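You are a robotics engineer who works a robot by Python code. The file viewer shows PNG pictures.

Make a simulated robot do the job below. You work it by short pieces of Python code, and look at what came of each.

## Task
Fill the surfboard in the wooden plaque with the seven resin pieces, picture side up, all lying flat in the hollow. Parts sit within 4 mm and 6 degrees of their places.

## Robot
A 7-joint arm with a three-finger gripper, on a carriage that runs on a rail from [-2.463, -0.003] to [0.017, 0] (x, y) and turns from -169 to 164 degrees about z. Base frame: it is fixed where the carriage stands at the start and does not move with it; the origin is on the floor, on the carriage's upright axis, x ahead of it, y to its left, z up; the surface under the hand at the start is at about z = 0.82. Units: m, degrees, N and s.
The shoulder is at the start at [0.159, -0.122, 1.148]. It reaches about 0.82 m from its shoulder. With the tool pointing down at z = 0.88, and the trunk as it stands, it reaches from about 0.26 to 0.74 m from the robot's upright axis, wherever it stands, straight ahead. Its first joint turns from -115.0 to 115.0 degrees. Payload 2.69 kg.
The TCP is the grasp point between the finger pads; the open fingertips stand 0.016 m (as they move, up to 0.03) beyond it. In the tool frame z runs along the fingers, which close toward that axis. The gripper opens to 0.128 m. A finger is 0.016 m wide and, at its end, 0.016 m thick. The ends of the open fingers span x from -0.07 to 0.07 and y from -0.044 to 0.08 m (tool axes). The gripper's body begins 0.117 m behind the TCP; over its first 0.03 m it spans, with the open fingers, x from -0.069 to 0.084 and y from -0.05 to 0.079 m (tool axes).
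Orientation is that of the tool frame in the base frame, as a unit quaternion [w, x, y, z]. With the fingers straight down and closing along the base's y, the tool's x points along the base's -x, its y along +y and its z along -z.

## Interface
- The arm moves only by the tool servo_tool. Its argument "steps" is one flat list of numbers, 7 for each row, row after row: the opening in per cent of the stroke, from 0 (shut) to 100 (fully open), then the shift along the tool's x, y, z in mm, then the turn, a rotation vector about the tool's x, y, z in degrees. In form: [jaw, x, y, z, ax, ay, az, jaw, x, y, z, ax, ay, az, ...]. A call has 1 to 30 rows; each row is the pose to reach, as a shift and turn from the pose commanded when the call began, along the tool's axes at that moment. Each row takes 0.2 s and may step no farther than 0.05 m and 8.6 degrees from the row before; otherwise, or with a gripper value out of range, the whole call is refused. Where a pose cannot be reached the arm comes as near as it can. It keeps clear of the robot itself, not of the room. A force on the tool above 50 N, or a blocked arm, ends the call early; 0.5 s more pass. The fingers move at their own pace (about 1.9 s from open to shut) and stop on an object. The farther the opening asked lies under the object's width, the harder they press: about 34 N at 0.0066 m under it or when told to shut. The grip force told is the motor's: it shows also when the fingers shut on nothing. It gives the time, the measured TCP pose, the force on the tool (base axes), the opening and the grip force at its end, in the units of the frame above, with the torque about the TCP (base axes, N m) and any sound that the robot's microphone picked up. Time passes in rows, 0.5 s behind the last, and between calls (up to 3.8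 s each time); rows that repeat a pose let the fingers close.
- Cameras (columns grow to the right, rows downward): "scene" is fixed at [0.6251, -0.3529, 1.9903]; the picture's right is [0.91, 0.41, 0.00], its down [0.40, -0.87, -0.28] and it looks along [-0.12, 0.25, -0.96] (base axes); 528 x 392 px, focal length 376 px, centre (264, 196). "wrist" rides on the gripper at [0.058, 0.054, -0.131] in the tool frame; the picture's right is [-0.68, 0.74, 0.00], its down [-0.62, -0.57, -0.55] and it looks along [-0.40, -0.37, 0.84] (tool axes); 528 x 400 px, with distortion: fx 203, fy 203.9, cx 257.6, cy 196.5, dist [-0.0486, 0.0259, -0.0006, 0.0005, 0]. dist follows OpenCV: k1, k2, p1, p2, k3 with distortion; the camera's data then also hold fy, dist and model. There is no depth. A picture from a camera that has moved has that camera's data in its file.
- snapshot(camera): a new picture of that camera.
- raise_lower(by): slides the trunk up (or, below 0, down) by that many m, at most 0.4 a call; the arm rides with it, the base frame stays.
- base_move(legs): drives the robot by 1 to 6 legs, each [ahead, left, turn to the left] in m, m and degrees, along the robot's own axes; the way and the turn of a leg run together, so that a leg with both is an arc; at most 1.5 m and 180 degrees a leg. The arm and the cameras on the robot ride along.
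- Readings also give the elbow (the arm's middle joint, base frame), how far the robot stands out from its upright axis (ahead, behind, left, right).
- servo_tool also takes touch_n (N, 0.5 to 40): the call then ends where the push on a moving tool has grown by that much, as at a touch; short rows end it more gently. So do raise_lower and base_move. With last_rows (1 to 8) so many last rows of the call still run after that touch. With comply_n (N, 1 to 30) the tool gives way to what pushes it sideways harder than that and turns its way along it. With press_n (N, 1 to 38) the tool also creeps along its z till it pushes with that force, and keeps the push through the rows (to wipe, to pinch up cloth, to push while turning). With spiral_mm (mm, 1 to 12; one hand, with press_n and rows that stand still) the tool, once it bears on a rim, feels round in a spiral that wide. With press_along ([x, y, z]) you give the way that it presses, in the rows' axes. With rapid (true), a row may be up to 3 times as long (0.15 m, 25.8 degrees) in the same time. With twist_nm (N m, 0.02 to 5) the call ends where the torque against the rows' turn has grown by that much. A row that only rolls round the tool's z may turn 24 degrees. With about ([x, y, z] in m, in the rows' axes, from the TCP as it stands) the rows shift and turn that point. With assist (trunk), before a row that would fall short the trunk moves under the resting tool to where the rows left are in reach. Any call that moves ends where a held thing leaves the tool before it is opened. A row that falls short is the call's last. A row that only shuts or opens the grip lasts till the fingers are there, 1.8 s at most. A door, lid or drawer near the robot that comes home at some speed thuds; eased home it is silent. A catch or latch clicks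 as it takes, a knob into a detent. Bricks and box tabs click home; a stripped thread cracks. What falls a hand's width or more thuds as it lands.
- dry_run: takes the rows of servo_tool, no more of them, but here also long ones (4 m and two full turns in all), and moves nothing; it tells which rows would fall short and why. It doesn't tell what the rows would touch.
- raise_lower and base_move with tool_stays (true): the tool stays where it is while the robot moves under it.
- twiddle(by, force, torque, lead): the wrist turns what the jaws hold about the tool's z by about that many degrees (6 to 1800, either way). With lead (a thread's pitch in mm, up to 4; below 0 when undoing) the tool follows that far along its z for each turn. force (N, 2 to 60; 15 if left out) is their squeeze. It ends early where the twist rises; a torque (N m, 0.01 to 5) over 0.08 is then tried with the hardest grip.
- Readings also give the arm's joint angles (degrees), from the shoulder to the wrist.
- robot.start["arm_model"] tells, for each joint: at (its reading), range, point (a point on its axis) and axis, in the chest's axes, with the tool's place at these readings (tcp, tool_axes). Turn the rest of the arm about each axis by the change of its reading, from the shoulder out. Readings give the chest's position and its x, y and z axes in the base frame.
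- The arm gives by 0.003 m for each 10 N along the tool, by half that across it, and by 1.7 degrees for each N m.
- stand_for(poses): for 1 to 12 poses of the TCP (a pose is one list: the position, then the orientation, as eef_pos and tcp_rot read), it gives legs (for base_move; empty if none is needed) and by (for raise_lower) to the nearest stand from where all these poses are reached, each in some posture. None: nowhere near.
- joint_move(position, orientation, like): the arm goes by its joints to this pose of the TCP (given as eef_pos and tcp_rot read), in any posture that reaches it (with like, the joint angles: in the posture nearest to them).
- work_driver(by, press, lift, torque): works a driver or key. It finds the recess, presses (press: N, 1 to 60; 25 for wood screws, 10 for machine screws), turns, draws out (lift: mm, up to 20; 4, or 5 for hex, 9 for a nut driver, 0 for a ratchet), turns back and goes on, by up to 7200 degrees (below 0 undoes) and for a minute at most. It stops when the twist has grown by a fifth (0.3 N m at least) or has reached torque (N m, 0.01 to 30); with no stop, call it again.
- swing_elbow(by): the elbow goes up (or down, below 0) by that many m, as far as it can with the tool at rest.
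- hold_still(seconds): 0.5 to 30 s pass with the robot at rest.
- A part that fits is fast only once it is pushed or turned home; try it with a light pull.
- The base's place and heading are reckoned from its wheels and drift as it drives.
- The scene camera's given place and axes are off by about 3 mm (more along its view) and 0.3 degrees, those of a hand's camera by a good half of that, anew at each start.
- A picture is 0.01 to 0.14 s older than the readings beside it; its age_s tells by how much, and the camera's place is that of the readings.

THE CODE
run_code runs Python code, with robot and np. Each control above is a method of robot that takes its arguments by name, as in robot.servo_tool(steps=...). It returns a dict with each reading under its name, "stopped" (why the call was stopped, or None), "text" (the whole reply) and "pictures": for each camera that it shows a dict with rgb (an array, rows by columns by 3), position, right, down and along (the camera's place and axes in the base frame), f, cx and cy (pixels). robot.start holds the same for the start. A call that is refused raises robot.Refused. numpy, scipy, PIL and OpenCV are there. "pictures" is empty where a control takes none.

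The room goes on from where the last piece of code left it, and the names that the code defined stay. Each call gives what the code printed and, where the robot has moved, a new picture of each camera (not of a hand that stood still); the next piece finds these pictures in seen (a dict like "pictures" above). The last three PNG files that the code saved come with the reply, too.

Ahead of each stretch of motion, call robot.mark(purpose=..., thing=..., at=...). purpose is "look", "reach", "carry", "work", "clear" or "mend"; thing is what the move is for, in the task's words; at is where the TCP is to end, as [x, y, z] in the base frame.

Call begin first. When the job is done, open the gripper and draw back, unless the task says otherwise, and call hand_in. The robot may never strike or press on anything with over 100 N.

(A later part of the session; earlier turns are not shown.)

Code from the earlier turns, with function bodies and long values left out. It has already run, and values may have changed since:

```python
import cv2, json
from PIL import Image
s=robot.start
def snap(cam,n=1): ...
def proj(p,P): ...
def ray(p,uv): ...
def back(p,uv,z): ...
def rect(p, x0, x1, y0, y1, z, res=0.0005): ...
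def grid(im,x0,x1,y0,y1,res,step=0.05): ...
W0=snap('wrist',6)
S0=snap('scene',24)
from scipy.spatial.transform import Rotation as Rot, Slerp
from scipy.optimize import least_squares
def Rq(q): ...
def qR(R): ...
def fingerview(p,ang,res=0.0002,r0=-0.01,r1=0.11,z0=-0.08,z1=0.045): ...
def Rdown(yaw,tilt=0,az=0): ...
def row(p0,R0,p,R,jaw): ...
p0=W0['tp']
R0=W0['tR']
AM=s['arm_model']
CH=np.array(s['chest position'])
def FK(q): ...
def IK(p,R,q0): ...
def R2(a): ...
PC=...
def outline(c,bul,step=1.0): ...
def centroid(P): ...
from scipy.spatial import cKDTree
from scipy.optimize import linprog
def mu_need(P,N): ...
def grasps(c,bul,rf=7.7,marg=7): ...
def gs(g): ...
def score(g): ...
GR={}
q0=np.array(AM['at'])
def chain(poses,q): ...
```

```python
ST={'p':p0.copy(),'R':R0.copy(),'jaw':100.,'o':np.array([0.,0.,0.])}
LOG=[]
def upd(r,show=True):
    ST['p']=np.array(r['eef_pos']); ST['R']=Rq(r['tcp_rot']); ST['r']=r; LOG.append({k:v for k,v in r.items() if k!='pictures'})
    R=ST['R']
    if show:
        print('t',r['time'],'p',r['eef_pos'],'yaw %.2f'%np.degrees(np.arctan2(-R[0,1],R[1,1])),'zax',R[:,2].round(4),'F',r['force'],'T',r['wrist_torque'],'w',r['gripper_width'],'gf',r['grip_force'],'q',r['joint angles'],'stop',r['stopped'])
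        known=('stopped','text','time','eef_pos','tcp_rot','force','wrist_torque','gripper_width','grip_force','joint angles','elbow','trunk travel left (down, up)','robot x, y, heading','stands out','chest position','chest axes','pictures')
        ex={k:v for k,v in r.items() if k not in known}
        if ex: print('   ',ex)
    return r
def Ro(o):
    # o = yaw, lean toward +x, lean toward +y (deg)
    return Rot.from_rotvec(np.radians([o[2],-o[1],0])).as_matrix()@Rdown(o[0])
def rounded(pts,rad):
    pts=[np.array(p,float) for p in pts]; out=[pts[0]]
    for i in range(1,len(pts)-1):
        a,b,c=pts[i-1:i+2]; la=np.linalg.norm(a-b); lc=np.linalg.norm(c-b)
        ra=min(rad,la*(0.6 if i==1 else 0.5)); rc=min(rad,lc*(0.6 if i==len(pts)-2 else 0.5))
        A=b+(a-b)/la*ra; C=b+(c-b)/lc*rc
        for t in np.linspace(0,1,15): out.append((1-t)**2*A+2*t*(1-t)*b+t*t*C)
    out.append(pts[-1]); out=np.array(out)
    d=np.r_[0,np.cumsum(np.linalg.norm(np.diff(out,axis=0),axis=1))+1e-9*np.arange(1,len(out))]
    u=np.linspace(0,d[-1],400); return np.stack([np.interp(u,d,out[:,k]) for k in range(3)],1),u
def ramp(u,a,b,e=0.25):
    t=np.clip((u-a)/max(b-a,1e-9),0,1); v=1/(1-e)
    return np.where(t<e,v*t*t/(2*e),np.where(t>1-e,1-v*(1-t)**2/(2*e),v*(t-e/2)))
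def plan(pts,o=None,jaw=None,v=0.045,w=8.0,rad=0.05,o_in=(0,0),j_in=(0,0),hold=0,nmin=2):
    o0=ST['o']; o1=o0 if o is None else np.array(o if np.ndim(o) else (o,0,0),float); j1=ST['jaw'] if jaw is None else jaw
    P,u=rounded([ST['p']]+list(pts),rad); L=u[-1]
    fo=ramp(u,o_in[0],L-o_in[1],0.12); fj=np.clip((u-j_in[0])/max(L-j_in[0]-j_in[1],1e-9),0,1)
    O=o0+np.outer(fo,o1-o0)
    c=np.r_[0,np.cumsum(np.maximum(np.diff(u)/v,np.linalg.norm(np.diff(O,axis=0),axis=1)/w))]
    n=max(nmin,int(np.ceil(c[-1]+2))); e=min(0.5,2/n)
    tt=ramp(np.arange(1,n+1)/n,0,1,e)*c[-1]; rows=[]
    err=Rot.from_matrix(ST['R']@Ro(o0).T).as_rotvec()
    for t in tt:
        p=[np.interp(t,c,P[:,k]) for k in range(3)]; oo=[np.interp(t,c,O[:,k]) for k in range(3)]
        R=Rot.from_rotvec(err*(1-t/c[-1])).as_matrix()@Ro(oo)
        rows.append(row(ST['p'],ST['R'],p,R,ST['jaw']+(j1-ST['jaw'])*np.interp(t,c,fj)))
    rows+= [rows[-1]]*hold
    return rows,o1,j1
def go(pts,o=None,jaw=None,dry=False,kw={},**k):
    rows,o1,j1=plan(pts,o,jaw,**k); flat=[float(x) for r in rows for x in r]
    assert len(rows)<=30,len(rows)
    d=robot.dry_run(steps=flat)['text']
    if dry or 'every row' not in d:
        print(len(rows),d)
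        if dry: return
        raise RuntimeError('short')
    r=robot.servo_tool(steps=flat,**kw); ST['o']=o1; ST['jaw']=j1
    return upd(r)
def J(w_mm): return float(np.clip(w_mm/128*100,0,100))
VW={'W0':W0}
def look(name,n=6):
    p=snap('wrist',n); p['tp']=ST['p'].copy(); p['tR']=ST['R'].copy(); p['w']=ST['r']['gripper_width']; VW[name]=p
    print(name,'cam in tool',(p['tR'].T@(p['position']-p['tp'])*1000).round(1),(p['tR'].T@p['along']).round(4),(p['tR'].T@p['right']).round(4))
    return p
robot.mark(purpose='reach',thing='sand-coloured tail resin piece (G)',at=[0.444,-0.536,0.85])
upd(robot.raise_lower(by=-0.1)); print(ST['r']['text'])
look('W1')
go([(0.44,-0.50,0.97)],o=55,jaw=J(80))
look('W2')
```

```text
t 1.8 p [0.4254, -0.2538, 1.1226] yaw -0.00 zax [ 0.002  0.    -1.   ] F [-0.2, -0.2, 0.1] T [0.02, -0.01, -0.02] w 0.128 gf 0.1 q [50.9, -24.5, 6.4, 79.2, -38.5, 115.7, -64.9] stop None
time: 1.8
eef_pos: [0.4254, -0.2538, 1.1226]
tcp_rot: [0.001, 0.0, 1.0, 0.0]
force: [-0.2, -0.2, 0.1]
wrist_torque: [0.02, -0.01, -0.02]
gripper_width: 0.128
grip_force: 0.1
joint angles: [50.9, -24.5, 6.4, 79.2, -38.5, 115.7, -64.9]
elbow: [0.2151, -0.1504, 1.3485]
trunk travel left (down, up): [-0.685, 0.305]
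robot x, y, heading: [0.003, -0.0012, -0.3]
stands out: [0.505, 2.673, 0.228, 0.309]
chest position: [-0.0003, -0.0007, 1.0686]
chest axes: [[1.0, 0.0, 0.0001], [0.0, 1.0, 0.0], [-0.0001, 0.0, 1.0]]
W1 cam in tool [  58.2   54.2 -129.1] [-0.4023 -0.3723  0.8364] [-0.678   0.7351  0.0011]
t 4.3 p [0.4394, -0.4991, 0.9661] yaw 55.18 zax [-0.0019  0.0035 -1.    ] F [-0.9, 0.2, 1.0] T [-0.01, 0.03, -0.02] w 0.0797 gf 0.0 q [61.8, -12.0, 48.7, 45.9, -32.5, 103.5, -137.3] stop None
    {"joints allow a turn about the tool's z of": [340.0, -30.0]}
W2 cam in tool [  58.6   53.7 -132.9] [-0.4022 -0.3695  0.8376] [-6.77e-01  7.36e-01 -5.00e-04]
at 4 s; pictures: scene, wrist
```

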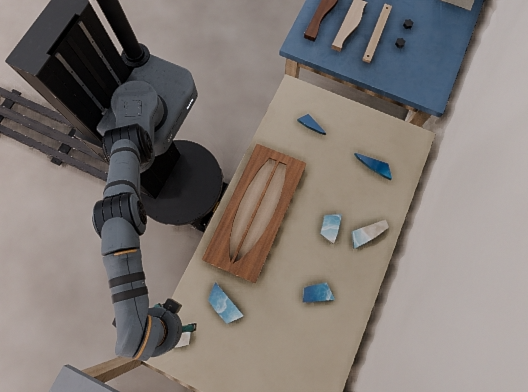

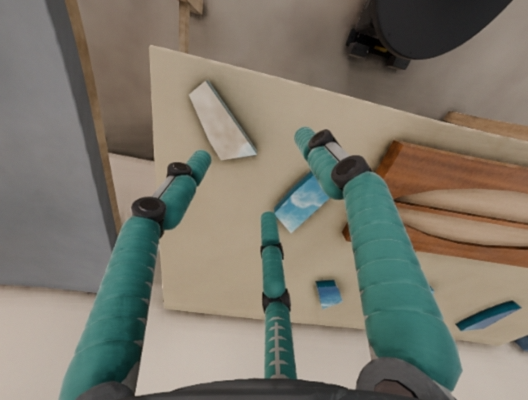

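```python
for k,p in VW.items(): print(k,p['position'],p['right'],p['down'],p['along'],p['tp'])
print({k:v for k,v in seen['wrist'].items() if k!='rgb'})
print({k:v for k,v in ST['r']['pictures'].get('wrist',{}).items() if k!='rgb'})
for L in LOG:
    CH=np.array(L['chest position']); print(FK(L['joint angles'])[0].round(4),L['eef_pos'],CH,L['trunk travel left (down, up)'])
b=(0.355,0.495,-0.61,-0.47)
Image.fromarray(np.hstack([grid(rect(VW[k],*b,0.83,0.00025),*b,0.00025,0.02) for k in ('W0','W1','W2')])).save('a.png')
Image.fromarray(VW['W2']['rgb'].astype(np.uint8)).resize((1584,1200),Image.LANCZOS).save('b.png')
Image.fromarray(VW['W1']['rgb'].astype(np.uint8)).resize((1584,1200),Image.LANCZOS).save('c.png')
```

```text
W0 [ 0.3656 -0.1981  1.3519] [0.6769 0.7361 0.    ] [ 0.6155 -0.5662  0.5482] [ 0.4036 -0.371  -0.8363] [ 0.4244 -0.2539  1.2213]
W1 [ 0.3669 -0.1996  1.2516] [6.780e-01 7.351e-01 3.000e-04] [ 0.6141 -0.5667  0.5494] [ 0.404  -0.3723 -0.8356] [ 0.4254 -0.2538  1.1226]
W2 [ 0.3621 -0.517   1.0991] [-0.2177  0.976   0.0044] [0.8187 0.1802 0.5453] [ 0.5315  0.1222 -0.8382] [ 0.4394 -0.4991  0.9661]
{'position': array([ 0.3621, -0.517 ,  1.0991]), 'right': array([-0.2177,  0.976 ,  0.0044]), 'down': array([0.8187, 0.1802, 0.5453]), 'along': array([ 0.5315,  0.1222, -0.8382]), 'f': 203.0, 'cx': 257.6, 'cy': 196.5, 'fy': 203.9, 'dist': array([-0.0486,  0.0259, -0.0006,  0.0005,  0.    ]), 'model': 'radial', 'age_s': 0.05}
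{}
[ 0.4249 -0.2545  1.1229] [0.4254, -0.2538, 1.1226] [-3.0000e-04 -7.0000e-04  1.0686e+00] [-0.685, 0.305]
[ 0.4388 -0.5003  0.968 ] [0.4394, -0.4991, 0.9661] [-2.0000e-04 -6.0000e-04  1.0686e+00] [-0.685, 0.305]
at 4 s; pictures: a.png, b.png, c.png
```

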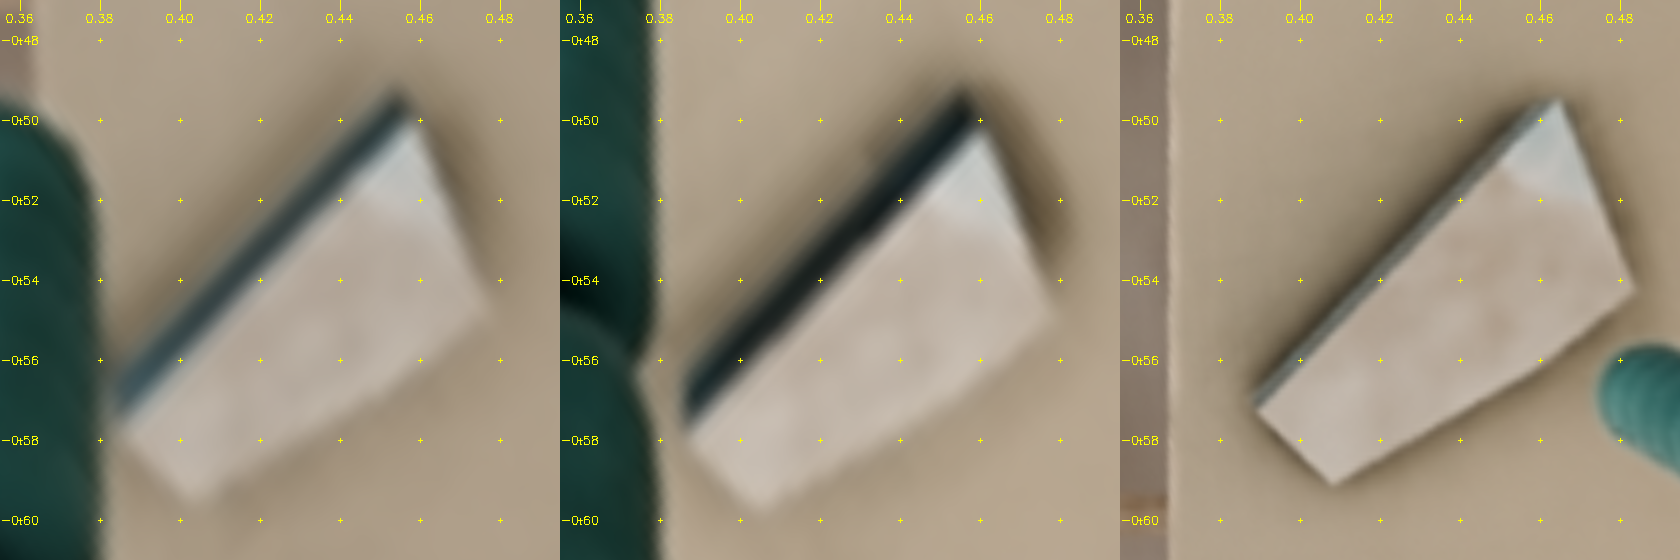

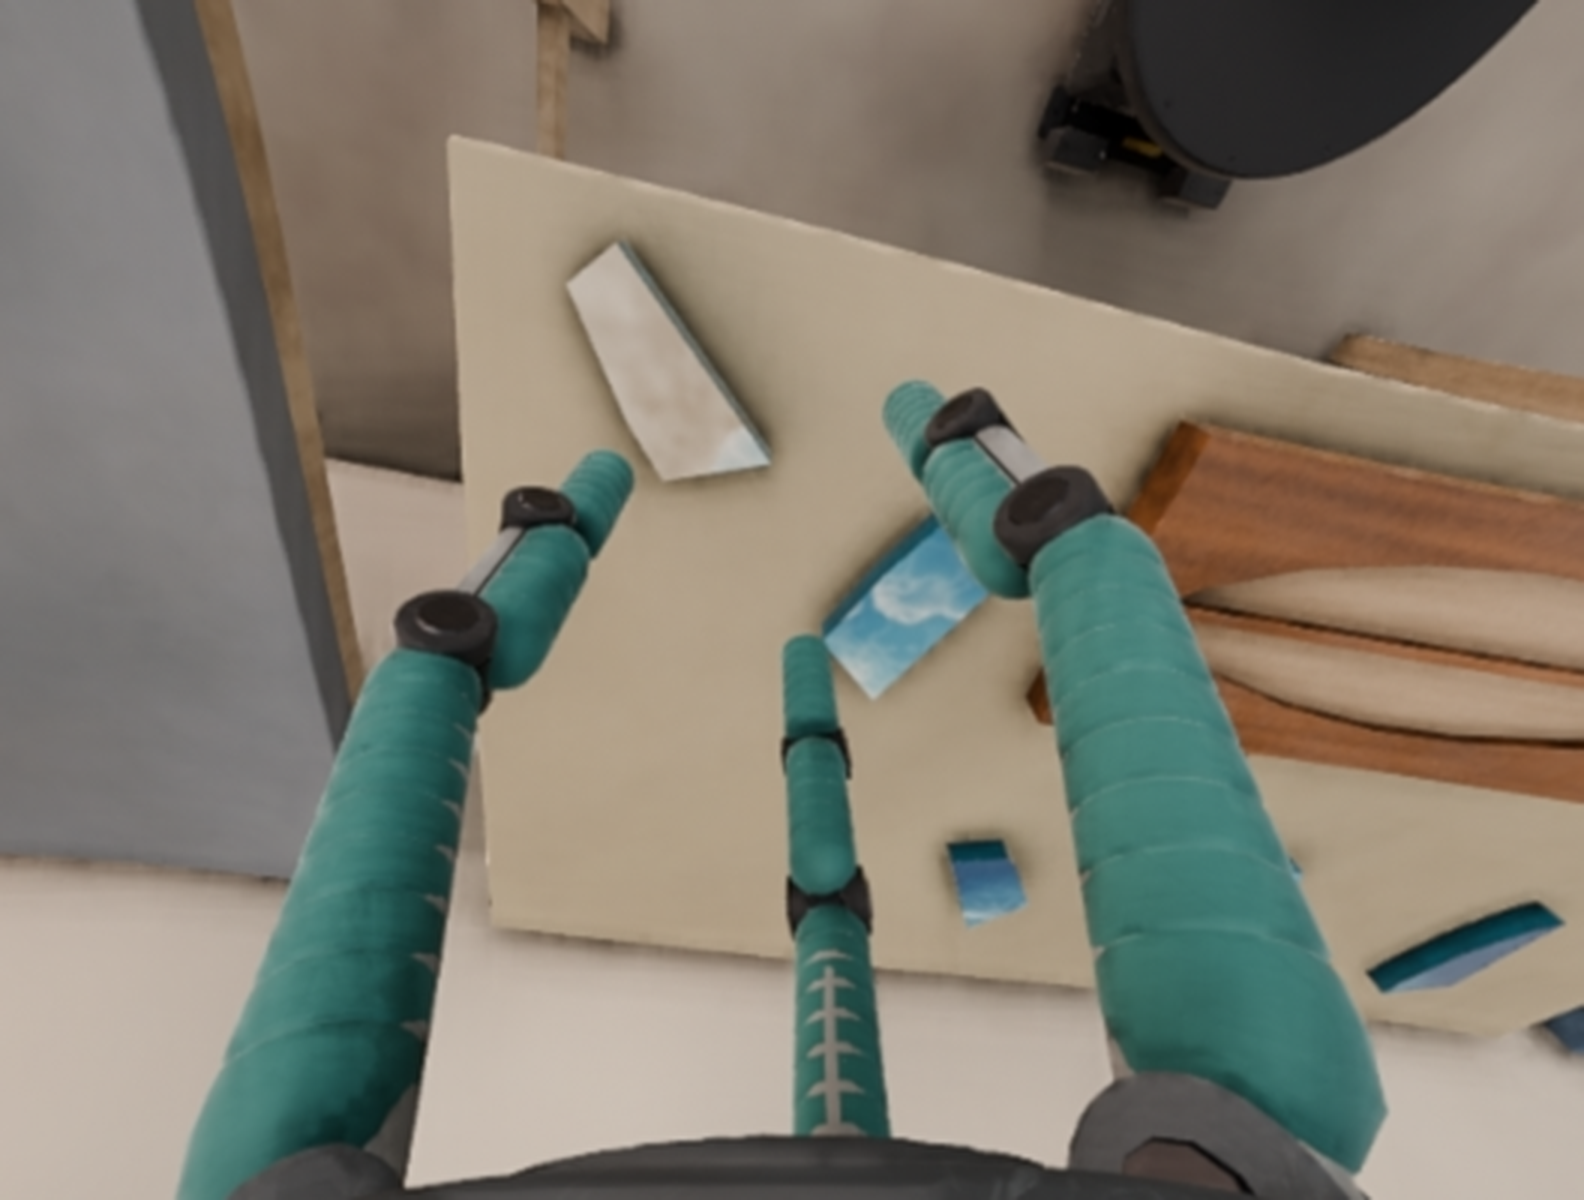

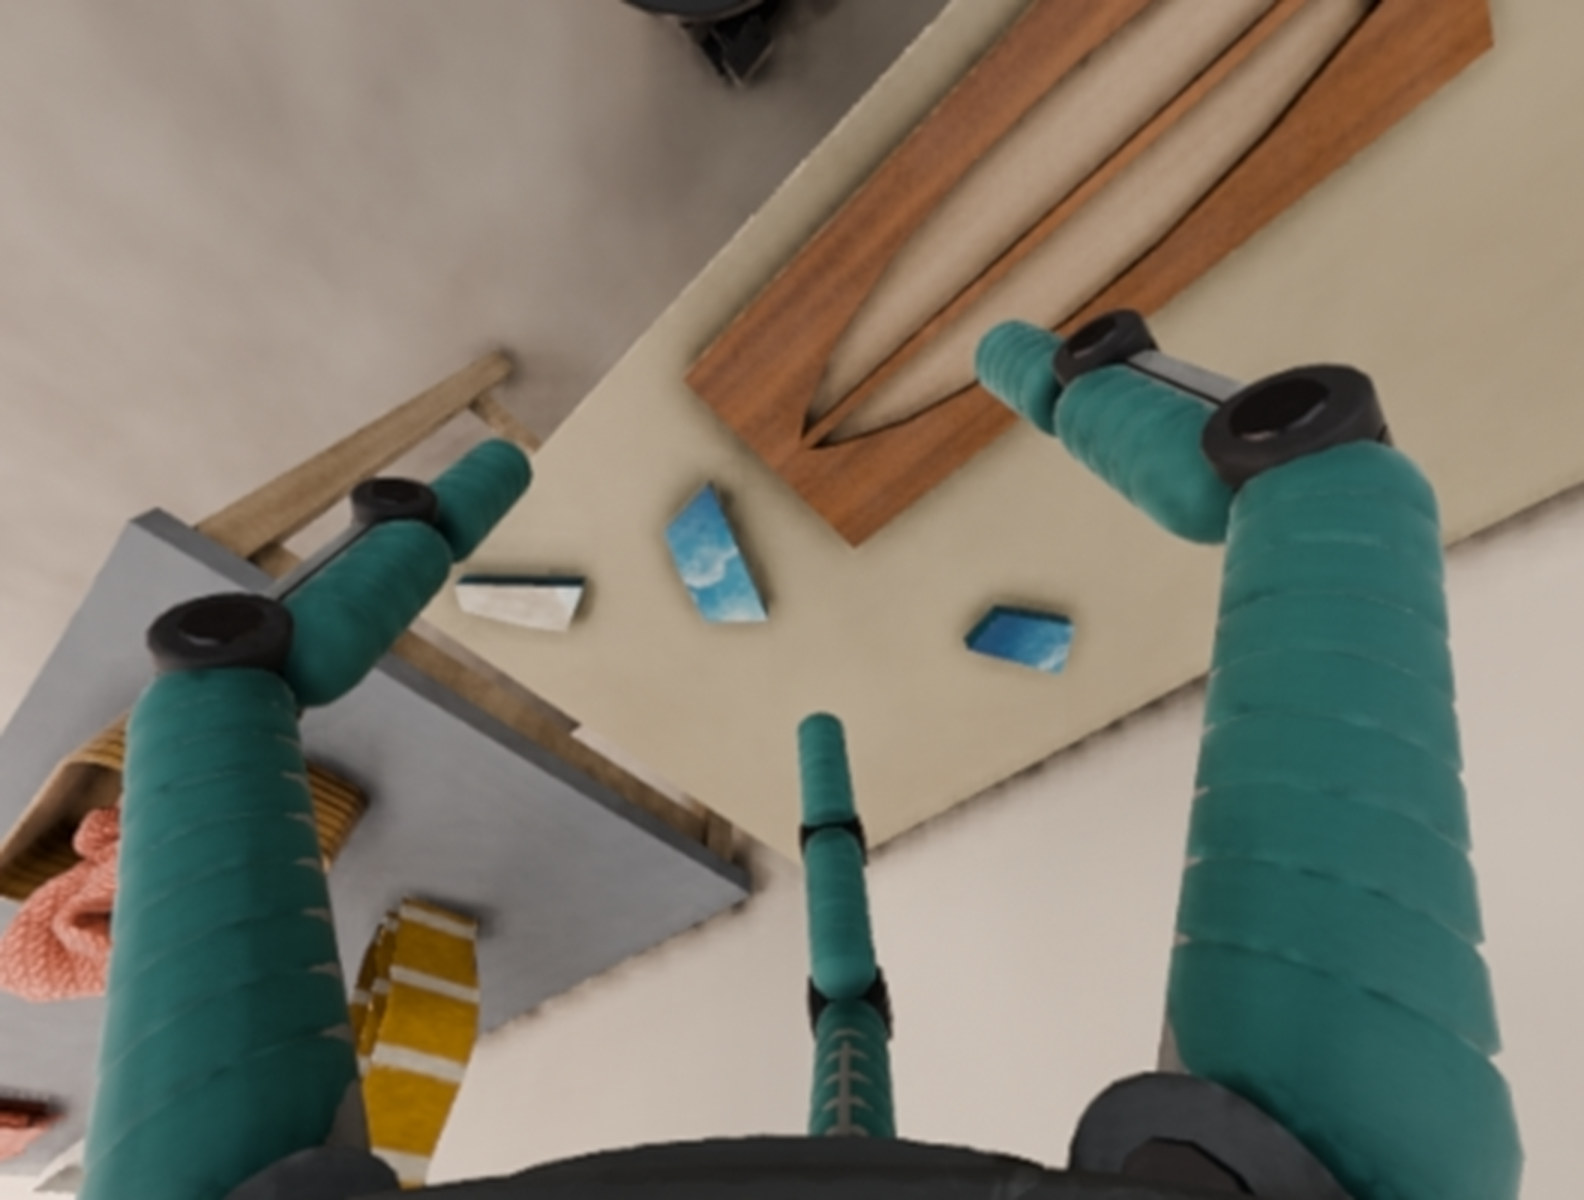

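```python
import time
KN=np.linspace(-180,180,25)
h0=np.interp(KN,np.array([-182,-162,-122,-82,-42,-2,38,78,118,158,180])*0.99,np.array([6,17,35,47,54.5,57,57,54.5,49,38.5,31])*0.99)
PR={}  # name -> [value, prior mean, prior sd]
def addp(n,v,sd,m=None):
    v=np.atleast_1d(np.array(v,float)); PR[n]=[v.copy(),v.copy() if m is None else np.array(m,float),np.ones_like(v)*sd]
def V(n): return PR[n][0]
addp('z',[824,15,20,8],[10,5,8,3])   # table, piece thickness, plaque height, hollow depth
addp('pl',[483.2,-103.4,1.2],[20,20,5])
addp('rect',[88.3,207,177,4],[10,10,10,2]) # half sizes, tail y, stringer half width
addp('h',h0,6)
addp('cl',[1.3,2.0],[1,1.5])
addp('cuts',[-80,0.15, 15,-0.36, 72,0.4, -61,0.5, 68,-0.36],[10,.3]*5)
addp('nose',[-173,-173],4)
addp('mount',np.zeros(6),[1.5,1.5,2,.2,.2,.2])
addp('v_S',np.zeros(6),[3,3,6,.3,.3,.3])
DEF={'A':(-1,'n0',0),'E':(-1,0,1),'C':(-1,1,2),'G':(-1,2,'t'),'B':(1,'n1',3),'F':(1,3,4),'D':(1,4,'t')}
def hh(y): return np.interp(y,KN,V('h'))
def xo(y):
    d=(hh(np.minimum(y+4,180))-hh(np.maximum(y-4,-180)))/(np.minimum(y+4,180)-np.maximum(y-4,-180)); return hh(y)-V('cl')[0]*np.sqrt(1+d*d)
def bnd(b,sg):
    if b=='t': return V('rect')[2]-V('cl')[0],0.
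    if isinstance(b,str): return V('nose')[int(b[1])],0.
    y,m=V('cuts')[2*b:2*b+2]; return y+sg*V('cl')[1]/2*np.sqrt(1+m*m),m
def shape(k,ns=(14,30,14,30),ends=False):
    sg,lo,hi=DEF[k]; xi=V('rect')[3]+V('cl')[0]; cs=[]
    for b,s_ in((lo,1),(hi,-1)):
        y0,m=bnd(b,s_); y=y0
        for _ in range(4): y=y0+m*(xo(y)-4)
        cs.append((np.array([xi,y0+m*(xi-4)]),np.array([xo(y),y])))
    T=[(np.arange(n)+(0 if ends else .5))/n for n in ns]
    li=lambda a,b,t:a+np.outer(t,b-a)
    ys=cs[0][1][1]+T[1]*(cs[1][1][1]-cs[0][1][1])
    P=np.vstack([li(cs[0][0],cs[0][1],T[0]),np.c_[xo(ys),ys],li(cs[1][1],cs[1][0],T[2]),li(cs[1][0],cs[0][0],T[3])])
    return P*[sg,1]
def corners(k): return shape(k,(1,1,1,1),True)
def place(P,pose,dz):
    # pose: x,y,theta of the piece's reference point, height of its underside over the table, two tilts
    k=pose.split('_')[1]; v=V(pose); Q=(P-REF[k])@R2(v[2]).T
    return np.c_[Q+v[:2],V('z')[0]+v[3]+dz+Q@np.radians(v[4:6])]
REF={k:centroid(shape(k)) for k in DEF}
def plw(P,dz=0):
    v=V('pl'); P=np.atleast_2d(P); return np.c_[P@R2(v[2]).T+v[:2],np.full(len(P),V('z')[0]+V('z')[2]+dz)]
def rigid(A,B):
    a,b=A.mean(0),B.mean(0); H=(A-a).T@(B-b); th=np.degrees(np.arctan2(H[0,1]-H[1,0],H[0,0]+H[1,1])); t=b-R2(th)@a
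    return t,th,np.abs(A@R2(th).T+t-B).max()
for k in DEF:
    c=corners(k)-REF[k]; c=c if DEF[k][0]>0 else c[::-1]
    B_=back(S0,proj(S0,np.c_[np.array(PC[k][0])/1000,np.full(4,0.827)]),0.839)[:,:2]*1000+[5,0]
    t,th,e=min([rigid(c,np.roll(B_,i,0)) for i in range(4)],key=lambda x:x[2]); print(k,t.round(1),round(th,1),round(e,1))
    addp('p_%s_0'%k,[*t,th,0,0,0],[30,30,20,.01,.01,.01])
def cam(vn):
    p=VW[vn]; d=V('v_S') if vn[0]=='S' else V('mount')+V('v_'+vn)
    M=Rot.from_matrix(np.c_[p['right'],p['down'],p['along']]).as_matrix() if 'M' not in p else p['M']; p['M']=M
    q=dict(p); q['position']=p['position']+M@d[:3]/1000; M=M@cv2.Rodrigues(np.radians(d[3:]))[0]
    q['right'],q['down'],q['along']=M.T; return q
def loops(name):
    a,b,yt,sw=V('rect'); li=lambda p,q,n:np.array(p)+np.outer((np.arange(n)+.5)/n,np.array(q)-p)
    if name=='out': return np.vstack([li((-a,-b),(a,-b),30),li((a,-b),(a,b),60),li((a,b),(-a,b),30),li((-a,b),(-a,-b),60)])
    sg=1 if name=='hr' else -1; ys=-175+(yt+175)*(np.arange(100)+.5)/100
    return np.vstack([np.c_[hh(ys),ys],li((hh(yt),yt),(sw,yt),10),li((sw,yt),(sw,-175),80)])*[sg,1]
SEG={'out':(30,60,30,60),'hr':(100,10,80),'hl':(100,10,80)}
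def obj(o):
    z=V('z')
    if o=='out': P=loops(o); return plw(P),plw(P,-z[2])
    if o in SEG: P=loops(o); return plw(P),plw(P,-z[3])
    P=shape(o.split('_')[1]); return place(P,o,z[1]),place(P,o,0)
def ztip(w): return 30-(76-np.sqrt(76**2-(w/2+8-28)**2))
def fmask(p):
    m=np.zeros(p['rgb'].shape[:2],np.uint8)
    if 'dist' not in p: return p.get('mask',m)
    w=p.get('w',0.128)*1000; Rf=w/2+8; zt=ztip(w)
    c=dict(p,position=np.array([58.4,54.3,-131]),right=np.array([-.6773,.7357,0]),down=np.array([-.616,-.566,-.547]),along=np.array([-.402,-.371,.837]))
    for a in(90,210,330):
        e=np.array([np.cos(np.radians(a)),np.sin(np.radians(a)),0])
        for (r0,z0,r1,z1,ra) in((Rf+1,zt-3,Rf+2,zt-40,9.5),(Rf+6,zt-40,Rf+7,zt-84,12),(Rf+2,zt-84,30,-128,13)):
            for t in np.linspace(0,1,14):
                C=e*(r0+t*(r1-r0))+[0,0,z0+t*(z1-z0)]; uv=proj(c,C+SPH*ra)
                uv=uv[(np.abs(uv)<2000).all(1)]
                if len(uv)>3: cv2.fillConvexPoly(m,cv2.convexHull(uv.astype(np.int32)),1)
    m[372:]=1; return m
SPH=np.random.RandomState(0).randn(150,3); SPH/=np.linalg.norm(SPH,axis=1)[:,None]
from scipy.ndimage import map_coordinates, gaussian_filter1d
MS={}
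def measure(vn,rng=3,thr=5,minw=3.0):
    p=VW[vn]; c=cam(vn); im=p['rgb'].astype(np.float32); H,W=im.shape[:2]
    if 'fm' not in p: p['fm']=fmask(p)
    sil={}
    for o in p['objs']:
        uv=proj(c,np.vstack(obj(o))/1000); m=np.zeros((H,W),np.uint8)
        if (np.abs(uv)<3000).all(): cv2.fillConvexPoly(m,cv2.convexHull(np.round(uv).astype(np.int32)),1)
        sil[o]=cv2.dilate(m,np.ones((5,5),np.uint8))
    out=[]
    for o in list(SEG)+p['objs']:
        T,B=obj(o); seg=SEG.get(o,(14,30,14,30)); ut=proj(c,T/1000); ub=proj(c,B/1000)
        ed=np.r_[0,np.cumsum(seg)]; tan=np.vstack([np.gradient(T[a:b],axis=0) for a,b in zip(ed,ed[1:])])
        dc=np.concatenate([np.minimum(np.linalg.norm(ut[a:b]-ut[a],axis=1),np.linalg.norm(ut[a:b]-ut[b-1],axis=1)) for a,b in zip(ed,ed[1:])])
        sg={'out':1,'hr':-1,'hl':1}.get(o) or DEF[o.split('_')[1]][0]
        n3=np.c_[tan[:,1],-tan[:,0],0*tan[:,0]]*sg; n3/=np.linalg.norm(n3,axis=1)[:,None]+1e-9
        ti=proj(c,(T+tan*.1)/1000)-ut; n=np.c_[ti[:,1],-ti[:,0]]; n/=np.linalg.norm(n,axis=1)[:,None]+1e-12
        sc_=((proj(c,(T+n3)/1000)-ut)*n).sum(1); n*=np.sign(sc_)[:,None]
        wd=((ub-ut)*n).sum(1)
        m=p['fm'].copy()
        if o!=p.get('held'):
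            for o2 in sil:
                if o2!=o: m|=sil[o2]
        for lev,u in((0,ut),(1,ub)):
            ok=(u[:,0]>6)&(u[:,0]<W-7)&(u[:,1]>6)&(u[:,1]<H-7)&(dc>1.5)&(np.abs(sc_)>0.2)
            ok&=((wd<0.5)|(wd>minw)) if lev==0 else (wd>minw)
            if lev==1 and o not in SEG and o.split('_')[2].startswith('in'): continue
            idx=np.where(ok)[0]; idx=idx[m[np.round(u[idx,1]).astype(int),np.round(u[idx,0]).astype(int)]==0]
            if not len(idx): continue
            ss=np.arange(-rng-2,rng+2.01,0.25); X=u[idx,None]+ss[None,:,None]*n[idx,None]; tt=np.c_[-n[idx,1],n[idx,0]][:,None]
            pr=np.mean([cv2.remap(im,(X+k*tt)[...,0].astype(np.float32),(X+k*tt)[...,1].astype(np.float32),cv2.INTER_CUBIC) for k in(-1,0,1)],0)
            g=np.linalg.norm(gaussian_filter1d(pr,2,axis=1,order=1),axis=2)*4
            lim=np.where(wd[idx]>minw,np.minimum(rng,wd[idx]/2),rng)
            pk=(g>=np.roll(g,1,1))&(g>np.roll(g,-1,1))&(np.abs(ss)<=rng)&((ss*(1 if lev==0 else -1))[None]<=lim[:,None])
            scr=g*pk*np.exp(-.5*(ss/rng)**2); j=np.clip(scr.argmax(1),1,len(ss)-2); ar=np.arange(len(idx)); good=(scr.max(1)>0)&(g[ar,j]>thr)
            a_,b_,c_=g[ar,j-1],g[ar,j],g[ar,j+1]; off=ss[j]+0.25*0.5*(a_-c_)/(a_-2*b_+c_-1e-9)
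            wt=np.clip(b_/20,0.3,1)*(1 if lev==0 else 0.6)*(0.5 if o=='out' else 1)
            if good.any(): out.append((o,lev,idx[good],(u[idx]+off[:,None]*n[idx])[good],n[idx][good],wt[good]))
    MS[vn]=out
def resid(views):
    C={}; R=[]
    for vn in views:
        if not MS[vn]: continue
        for m in MS[vn]:
            if m[0] not in C: C[m[0]]=obj(m[0])
        P=np.vstack([C[m[0]][m[1]][m[2]] for m in MS[vn]]); U,N=[np.vstack([m[i] for m in MS[vn]]) for i in(3,4)]
        R.append(((proj(cam(vn),P/1000)-U)*N).sum(1)*np.concatenate([m[5] for m in MS[vn]]))
    return np.concatenate(R)
def fit(views,names,rngs=(4,2.5,1.5),nf=6):
    for rng in rngs:
        for vn in views: measure(vn,rng)
        ed=np.r_[0,np.cumsum([len(V(n)) for n in names])]; sc_=0.25+0.15*(rng-1.5)*2
        def f(x):
            for n,a,b in zip(names,ed,ed[1:]): PR[n][0]=x[a:b].copy()
            r=resid(views); r=np.sign(r)*sc_*np.sqrt(np.log1p((r/sc_)**2))/0.5
            ex=[np.diff(V('h'),3)/0.7] if 'h' in names else []
            return np.concatenate([r]+[(PR[n][0]-PR[n][1])/PR[n][2] for n in names]+ex)
        r=least_squares(f,np.concatenate([V(n) for n in names]),x_scale='jac',max_nfev=nf*2); f(r.x)
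    r_=resid(views); print('fit n',len(r_),'med',np.median(np.abs(r_)).round(3))
def addview(vn,objs,held=None):
    VW[vn]['objs']=list(objs); VW[vn]['held']=held
    if vn[0]!='S': addp('v_'+vn,np.zeros(6),[.7,.7,.7,.08,.08,.08])
def over(vn,box=None,k=3,pts=True,extra=[]):
    p=VW[vn]; c=cam(vn); im=np.clip(p['rgb'],0,255).astype(np.uint8); H,W=im.shape[:2]; u0,v0,u1,v1=box or (0,0,W,H)
    im=cv2.resize(im[v0:v1,u0:u1],None,fx=k,fy=k,interpolation=cv2.INTER_CUBIC)
    f=lambda uv:np.round(((np.clip(uv,-3000,3000)-[u0,v0]+.5)*k-.5)*16).astype(np.int32)
    for o in list(SEG)+p['objs']:
        T=obj(o)[0] if o in SEG else place(shape(o.split('_')[1],ends=True),o,V('z')[1])
        uv=proj(c,T/1000); uv=uv[(np.abs(uv-250)<500).all(1)]
        for q in f(uv): cv2.circle(im,tuple(int(x) for x in q),16,(255,255,0) if o in SEG else (255,0,0),-1,cv2.LINE_AA,4)
    for T in extra: cv2.polylines(im,[f(proj(c,T/1000))],True,(255,0,255),1,cv2.LINE_AA,4)
    if pts:
        for m in MS.get(vn,[]):
            for q in f(m[3]): cv2.circle(im,tuple(int(x) for x in q),12,(0,255,0) if m[1]==0 else (0,255,255),-1,cv2.LINE_AA,4)
    return im
def sv(n,im): Image.fromarray(im).save(n+'.png')
CUR={k:'p_%s_0'%k for k in DEF}
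VW['S1']=snap('scene',8); m=np.zeros((392,528),np.uint8); m[290:360,100:205]=1; VW['S1']['mask']=m
VW['S0']=S0; m=np.zeros((392,528),np.uint8); m[215:255,190:223]=1; S0['mask']=m
for vn in VW: addview(vn,CUR.values())
PR['v_S'][0][:2]=[4.5,2]
t0=time.time()
vs=['S0','S1','W0','W1','W2']
fit(vs,['z','pl','rect','v_S']+list(CUR.values()),(4,3))
ALL=['z','pl','rect','h','cl','cuts','nose','mount','v_S']
fit(vs,ALL+['v_W0','v_W1','v_W2']+list(CUR.values()),(2.5,1.5))
print(time.time()-t0)
for n in PR: print(n,V(n).round(2))
sv('a',over('S1',(140,100,420,370),5)); sv('b',over('W2')); sv('c',over('W1',(130,0,528,260),4))
```

```text
A [529.6 253.2] 62.7 1.8
E [ 758.7 -255.6] -61.5 1.9
C [722.4 -52.4] -171.1 2.4
G [ 435.3 -543.8] 135.3 3.0
B [781.  201.2] -85.4 1.6
F [ 519.9 -400.5] -113.9 2.4
D [836.5 -20.9] -46.0 2.2
fit n 3204 med 0.356
fit n 2899 med 0.097
10.880857229232788
z [825.04  14.61  21.11   8.  ]
pl [485.16 -99.28   1.22]
rect [ 89.22 210.29 179.25  -2.53]
h [ 7.45 15.06 22.14 28.72 34.51 39.27 43.12 46.31 48.91 50.94 52.66 54.12
 55.04 55.21 54.92 54.45 53.6  52.05 50.03 47.83 45.23 41.72 37.46 32.96
 28.32]
cl [2.81 2.54]
cuts [-89.7    0.24   7.19  -0.32  71.06   0.45 -64.94   0.52  66.67  -0.35]
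nose [-173.   -177.62]
mount [ 1.36 -1.39 -0.88 -0.22  0.08  0.  ]
v_S [-2.17  1.98 -7.75  0.1   0.24 -0.35]
p_A_0 [513.83 257.87  63.59   0.    -0.     0.  ]
p_E_0 [ 763.39 -246.5   -60.39   -0.      0.      0.  ]
p_C_0 [ 725.47  -50.28 -169.81    0.     -0.      0.  ]
p_G_0 [ 438.94 -548.17  135.93    0.     -0.     -0.  ]
p_B_0 [788.37 201.93 -85.47   0.    -0.    -0.  ]
p_F_0 [ 520.38 -406.22 -113.6    -0.     -0.     -0.  ]
p_D_0 [840.6  -18.82 -45.93   0.    -0.     0.  ]
v_W0 [ 0.42 -0.    1.17 -0.07 -0.01 -0.01]
v_W1 [ 0.03 -0.28 -0.83  0.02  0.06 -0.03]
v_W2 [-0.15 -0.02 -0.44  0.02 -0.03  0.04]
at 4 s; pictures: a.png, b.png, c.png
```

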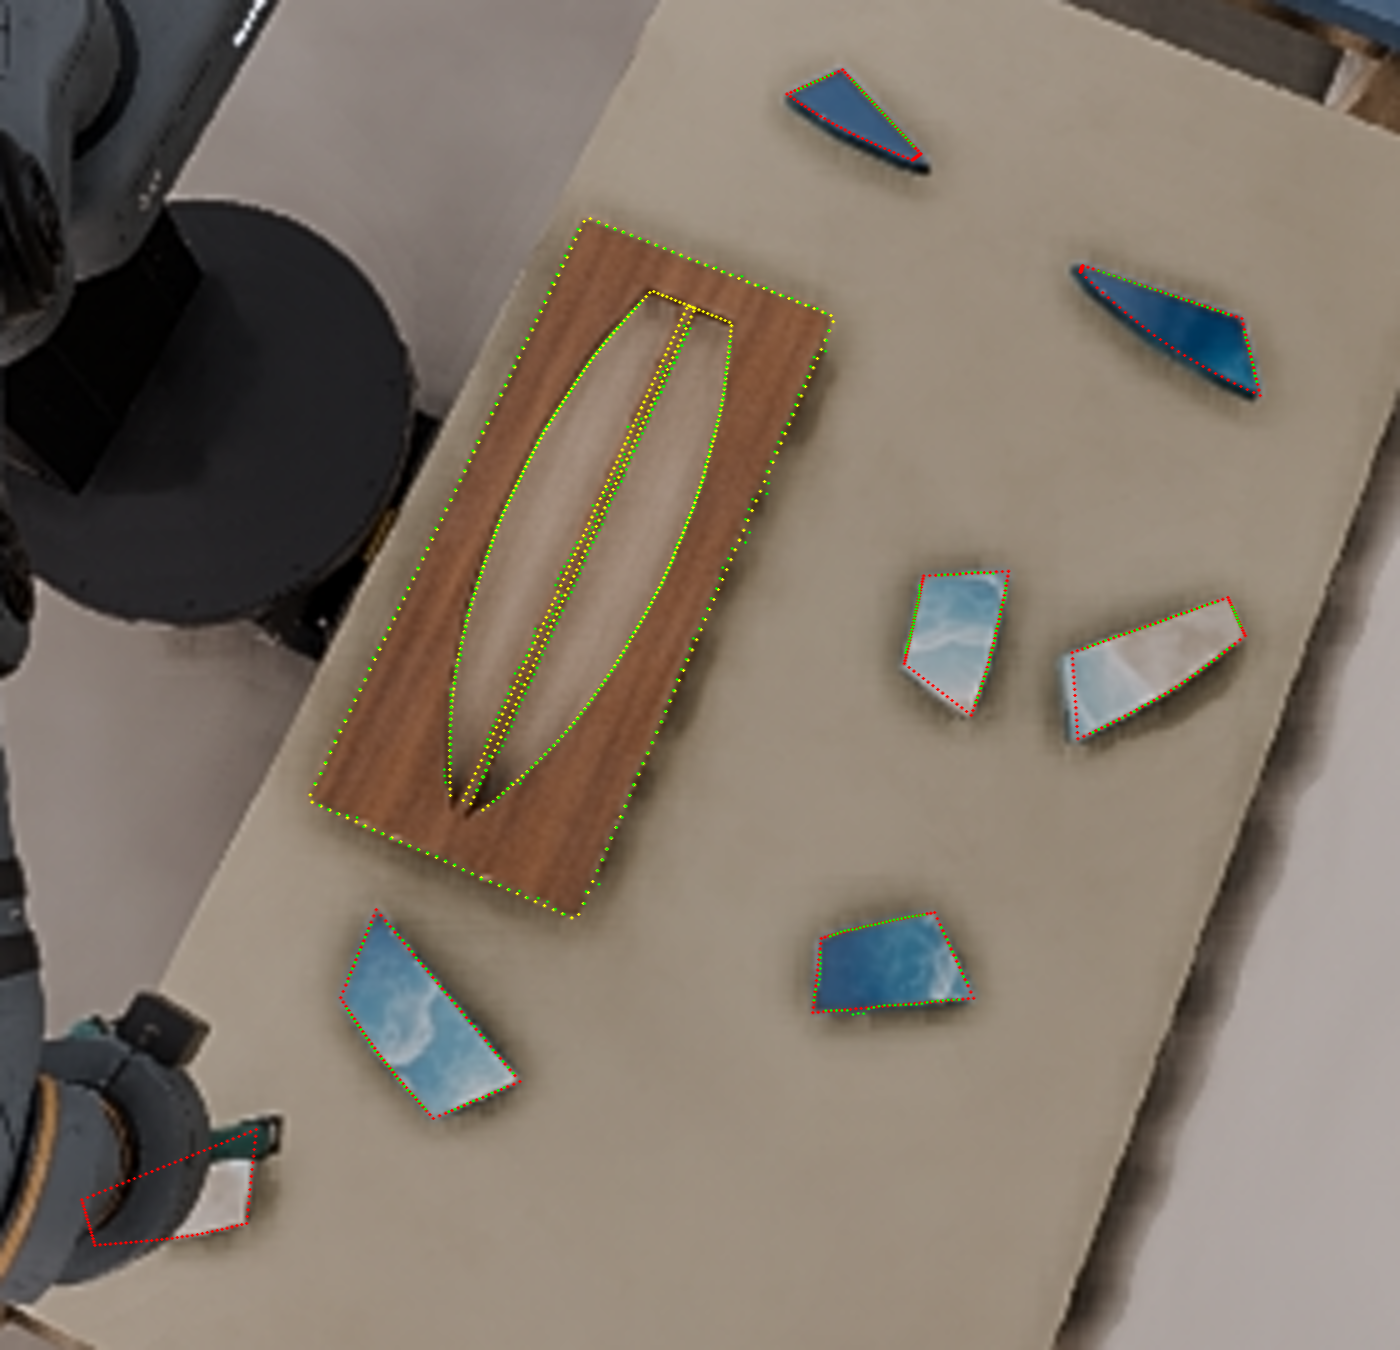

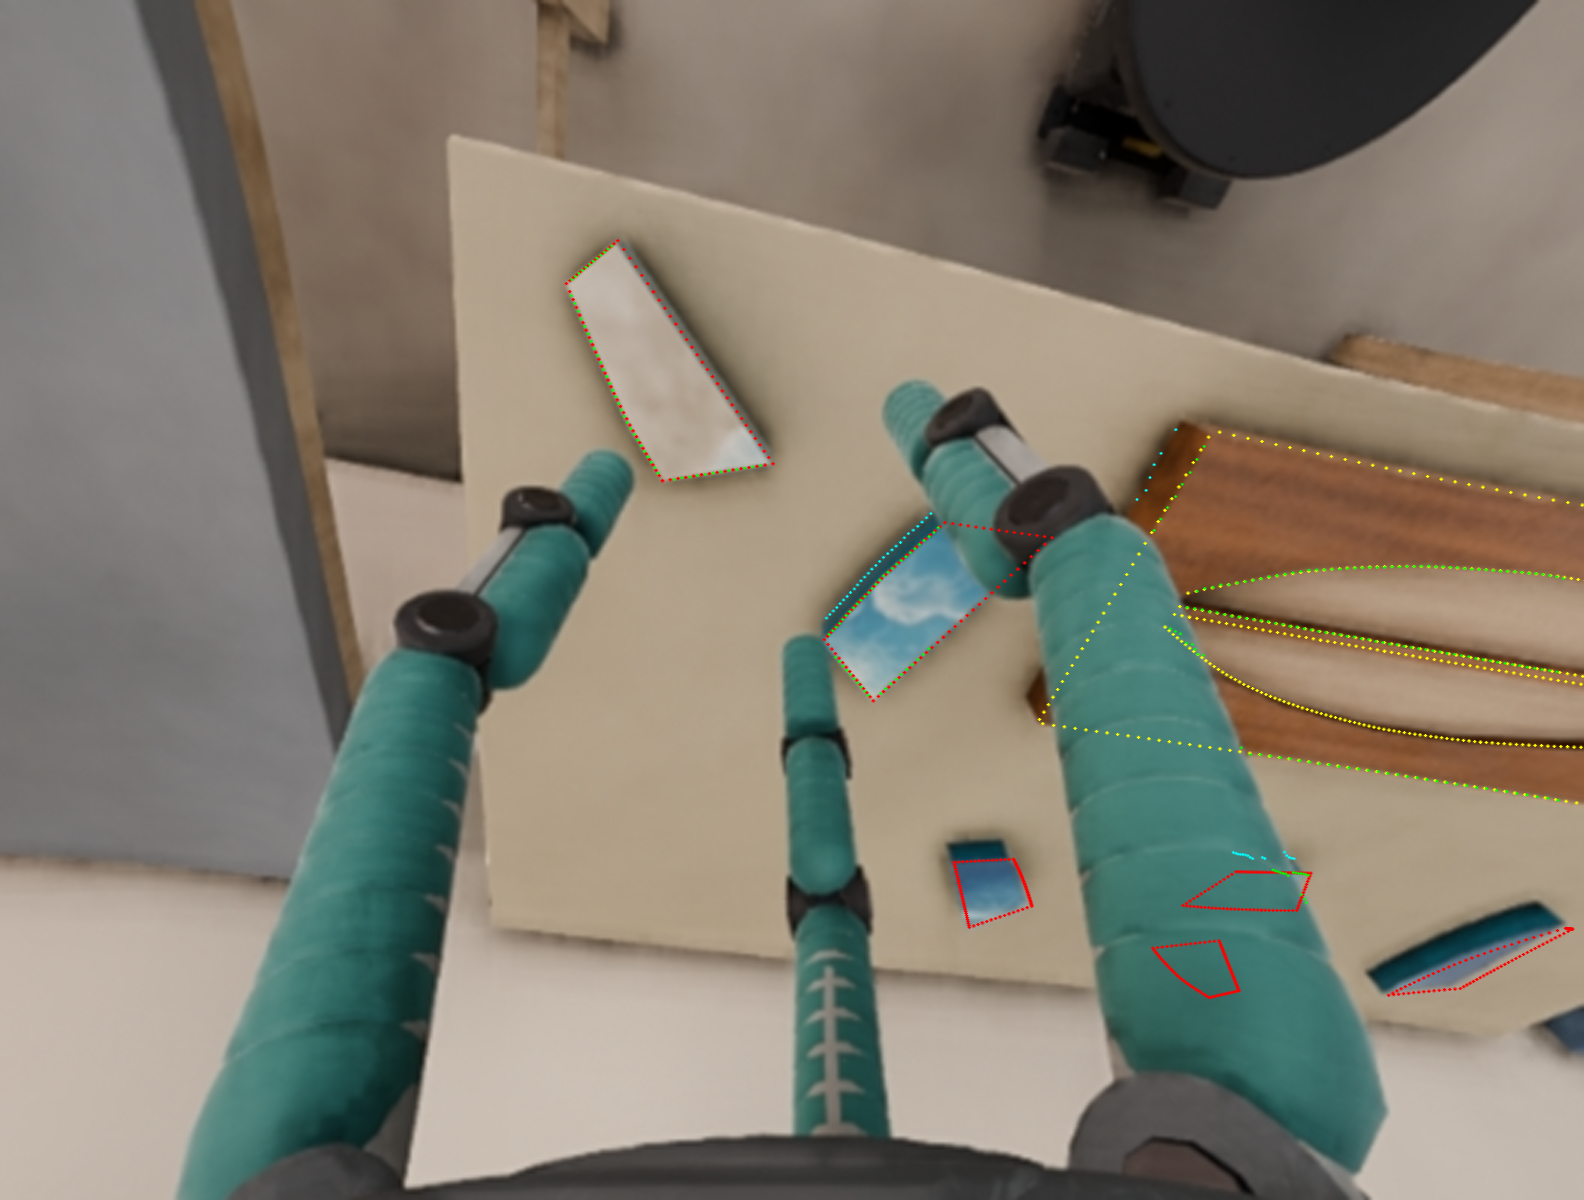

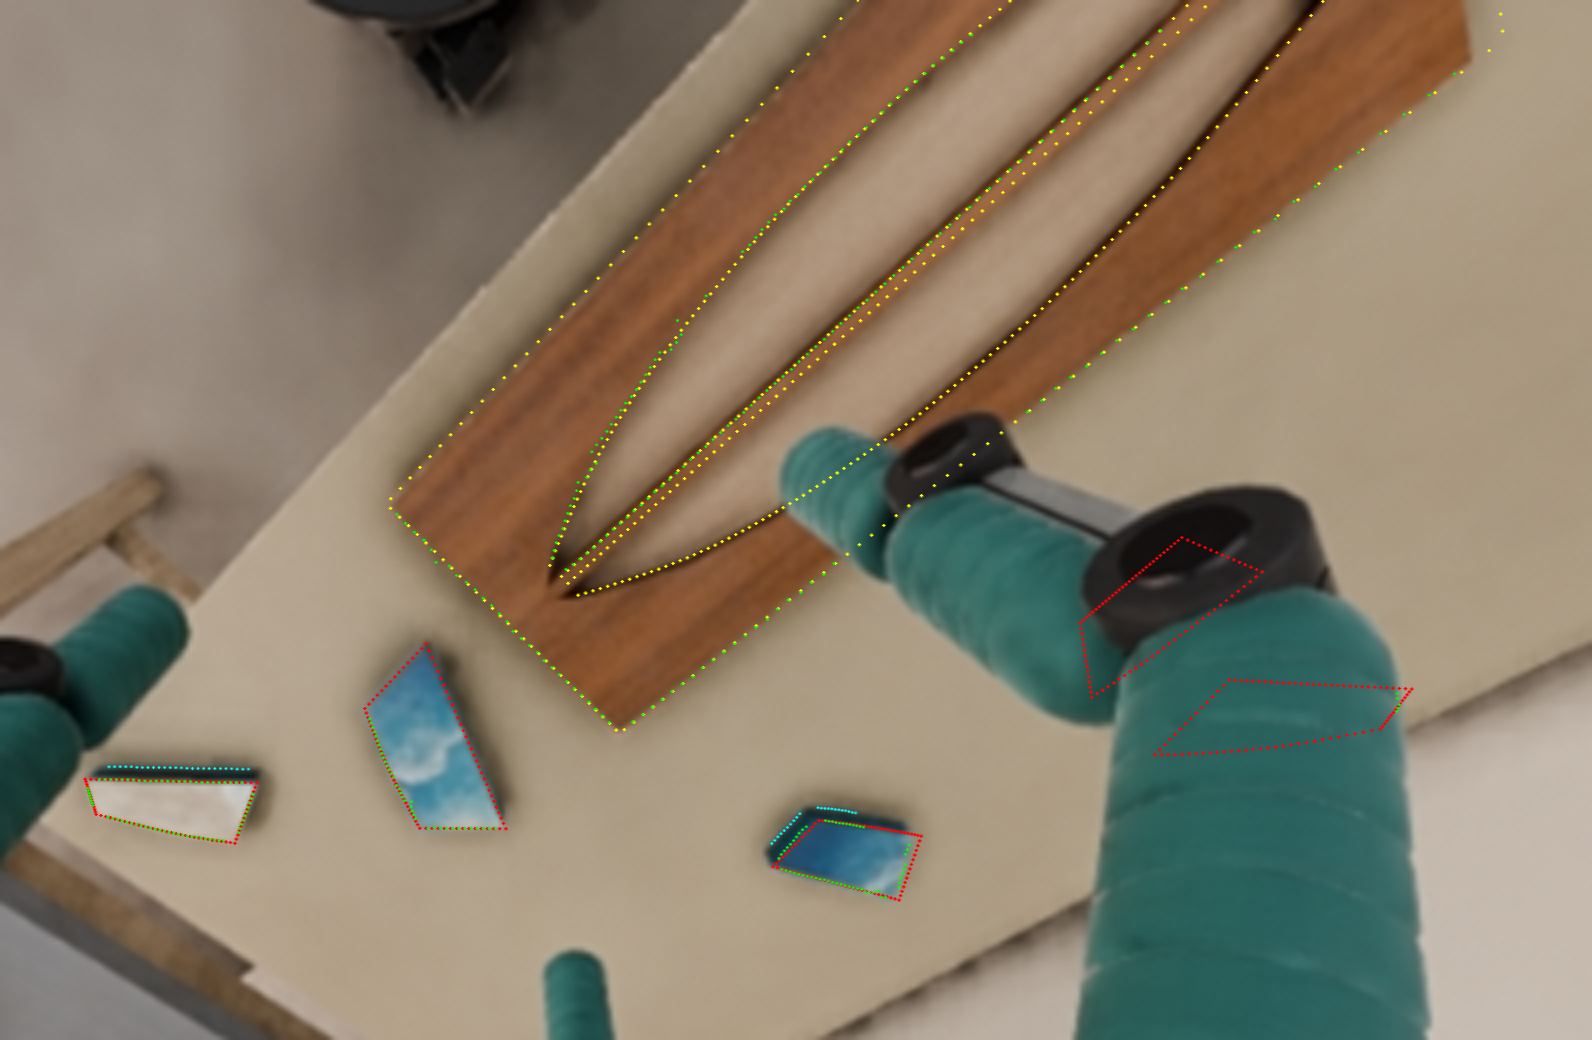

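```python
for n in PR: PR[n][0]=PR[n][1].copy()
PR['v_S'][0][:2]=[4.5,2]
def fmask(p):
    m=np.zeros(p['rgb'].shape[:2],np.uint8)
    if 'dist' not in p: return p.get('mask',m)
    w=p.get('w',0.128)*1000; Rf=w/2+8; zt=ztip(w)
    c=dict(p,position=np.array([58.4,54.3,-131]),right=np.array([-.6773,.7357,0]),down=np.array([-.616,-.566,-.547]),along=np.array([-.402,-.371,.837]))
    for a in(90,210,330):
        e=np.array([np.cos(np.radians(a)),np.sin(np.radians(a)),0])
        for (r0,z0,r1,z1,ra) in((Rf+1,zt-3,Rf+2,zt-40,10),(Rf+7,zt-40,Rf+8,zt-84,12),(Rf+2,zt-84,38,-150,14)):
            for t in np.linspace(0,1,14):
                C=e*(r0+t*(r1-r0))+[0,0,z0+t*(z1-z0)]; uv=proj(c,C+SPH*ra)
                uv=uv[(np.abs(uv)<2000).all(1)]
                if len(uv)>3: cv2.fillConvexPoly(m,cv2.convexHull(uv.astype(np.int32)),1)
    m[372:]=1; return m
def showmask(vn):
    p=VW[vn]; p['fm']=fmask(p); im=p['rgb'].astype(np.uint8).copy(); im[cv2.morphologyEx(p['fm'],cv2.MORPH_GRADIENT,np.ones((2,2),np.uint8))>0]=(255,0,0); return im
sv('a',np.hstack([showmask(v) for v in('W0','W1','W2')]))
addp('intr',[0,0,0],[0.5,.5,.5])
def cam(vn):
    p=VW[vn]; d=V('v_S') if vn[0]=='S' else V('mount')+V('v_'+vn)
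    M=Rot.from_matrix(np.c_[p['right'],p['down'],p['along']]).as_matrix() if 'M' not in p else p['M']; p['M']=M
    q=dict(p); q['position']=p['position']+M@d[:3]/1000; M=M@cv2.Rodrigues(np.radians(d[3:]))[0]
    q['right'],q['down'],q['along']=M.T
    if vn[0]=='S': q['cx']-=.5; q['cy']-=.5
    else: i=V('intr'); q['f']+=i[0]; q['fy']+=i[0]; q['cx']+=i[1]; q['cy']+=i[2]
    return q
_measure=measure
NOH={'S0','S1','W0','W1','W2'}
def measure(vn,rng=3):
    _measure(vn,rng)
    if vn in NOH: MS[vn]=[m for m in MS[vn] if m[0] not in('hr','hl')]
fit(vs,['z','pl','rect','v_S','mount']+list(CUR.values()),(6,4,3))
print(V('z'),V('rect'))
ALL=['z','pl','rect','h','cl','cuts','nose','mount','v_S','intr']
fit(vs,ALL+['v_W0','v_W1','v_W2']+list(CUR.values()),(2.5,2,1.5))
for n in PR: print(n,V(n).round(2))
sv('b',over('W2')); sv('c',over('W1',(130,0,528,260),4))
```

```text
fit n 1842 med 0.105
[828.72150987  15.97917387  23.03992602   8.        ] [ 87.40296016 205.63568321 177.28546741   3.6581607 ]
fit n 1845 med 0.061
z [824.68  15.39  22.39   8.  ]
pl [ 487.72 -102.39    1.16]
rect [ 88.27 207.43 178.19   3.6 ]
h [ 4.73 13.81 21.87 28.9  34.89 39.83 43.85 47.17 49.94 52.24 54.22 55.86
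 57.05 57.53 57.37 56.78 55.84 54.44 52.61 50.41 47.72 44.15 39.87 35.34
 30.67]
cl [1.11 2.01]
cuts [-84.4    0.19  13.51  -0.34  70.3    0.45 -58.7    0.52  74.33  -0.34]
nose [-173.   -173.49]
mount [ 0.19  0.14 -0.39 -0.05  0.22  0.16]
v_S [ 1.2   0.85  3.63 -0.1   0.09 -0.1 ]
p_A_0 [525.62 250.8   63.24  -0.     0.    -0.  ]
p_E_0 [ 760.76 -255.07  -60.95   -0.     -0.      0.  ]
p_C_0 [ 721.76  -51.96 -169.53    0.     -0.     -0.  ]
p_G_0 [ 437.51 -544.02  135.95    0.     -0.     -0.  ]
p_B_0 [779.61 196.8  -85.44   0.     0.     0.  ]
p_F_0 [ 516.97 -399.45 -113.85   -0.     -0.     -0.  ]
p_D_0 [836.3  -22.52 -46.28   0.    -0.    -0.  ]
v_W0 [-0.15  0.38  0.26 -0.06  0.02  0.03]
v_W1 [ 0.1  -0.13 -0.53  0.02  0.03 -0.01]
v_W2 [ 0.1  -0.22  0.23  0.04 -0.02  0.01]
intr [ 0.01 -0.32 -0.37]
at 4 s; pictures: a.png, b.png, c.png
```

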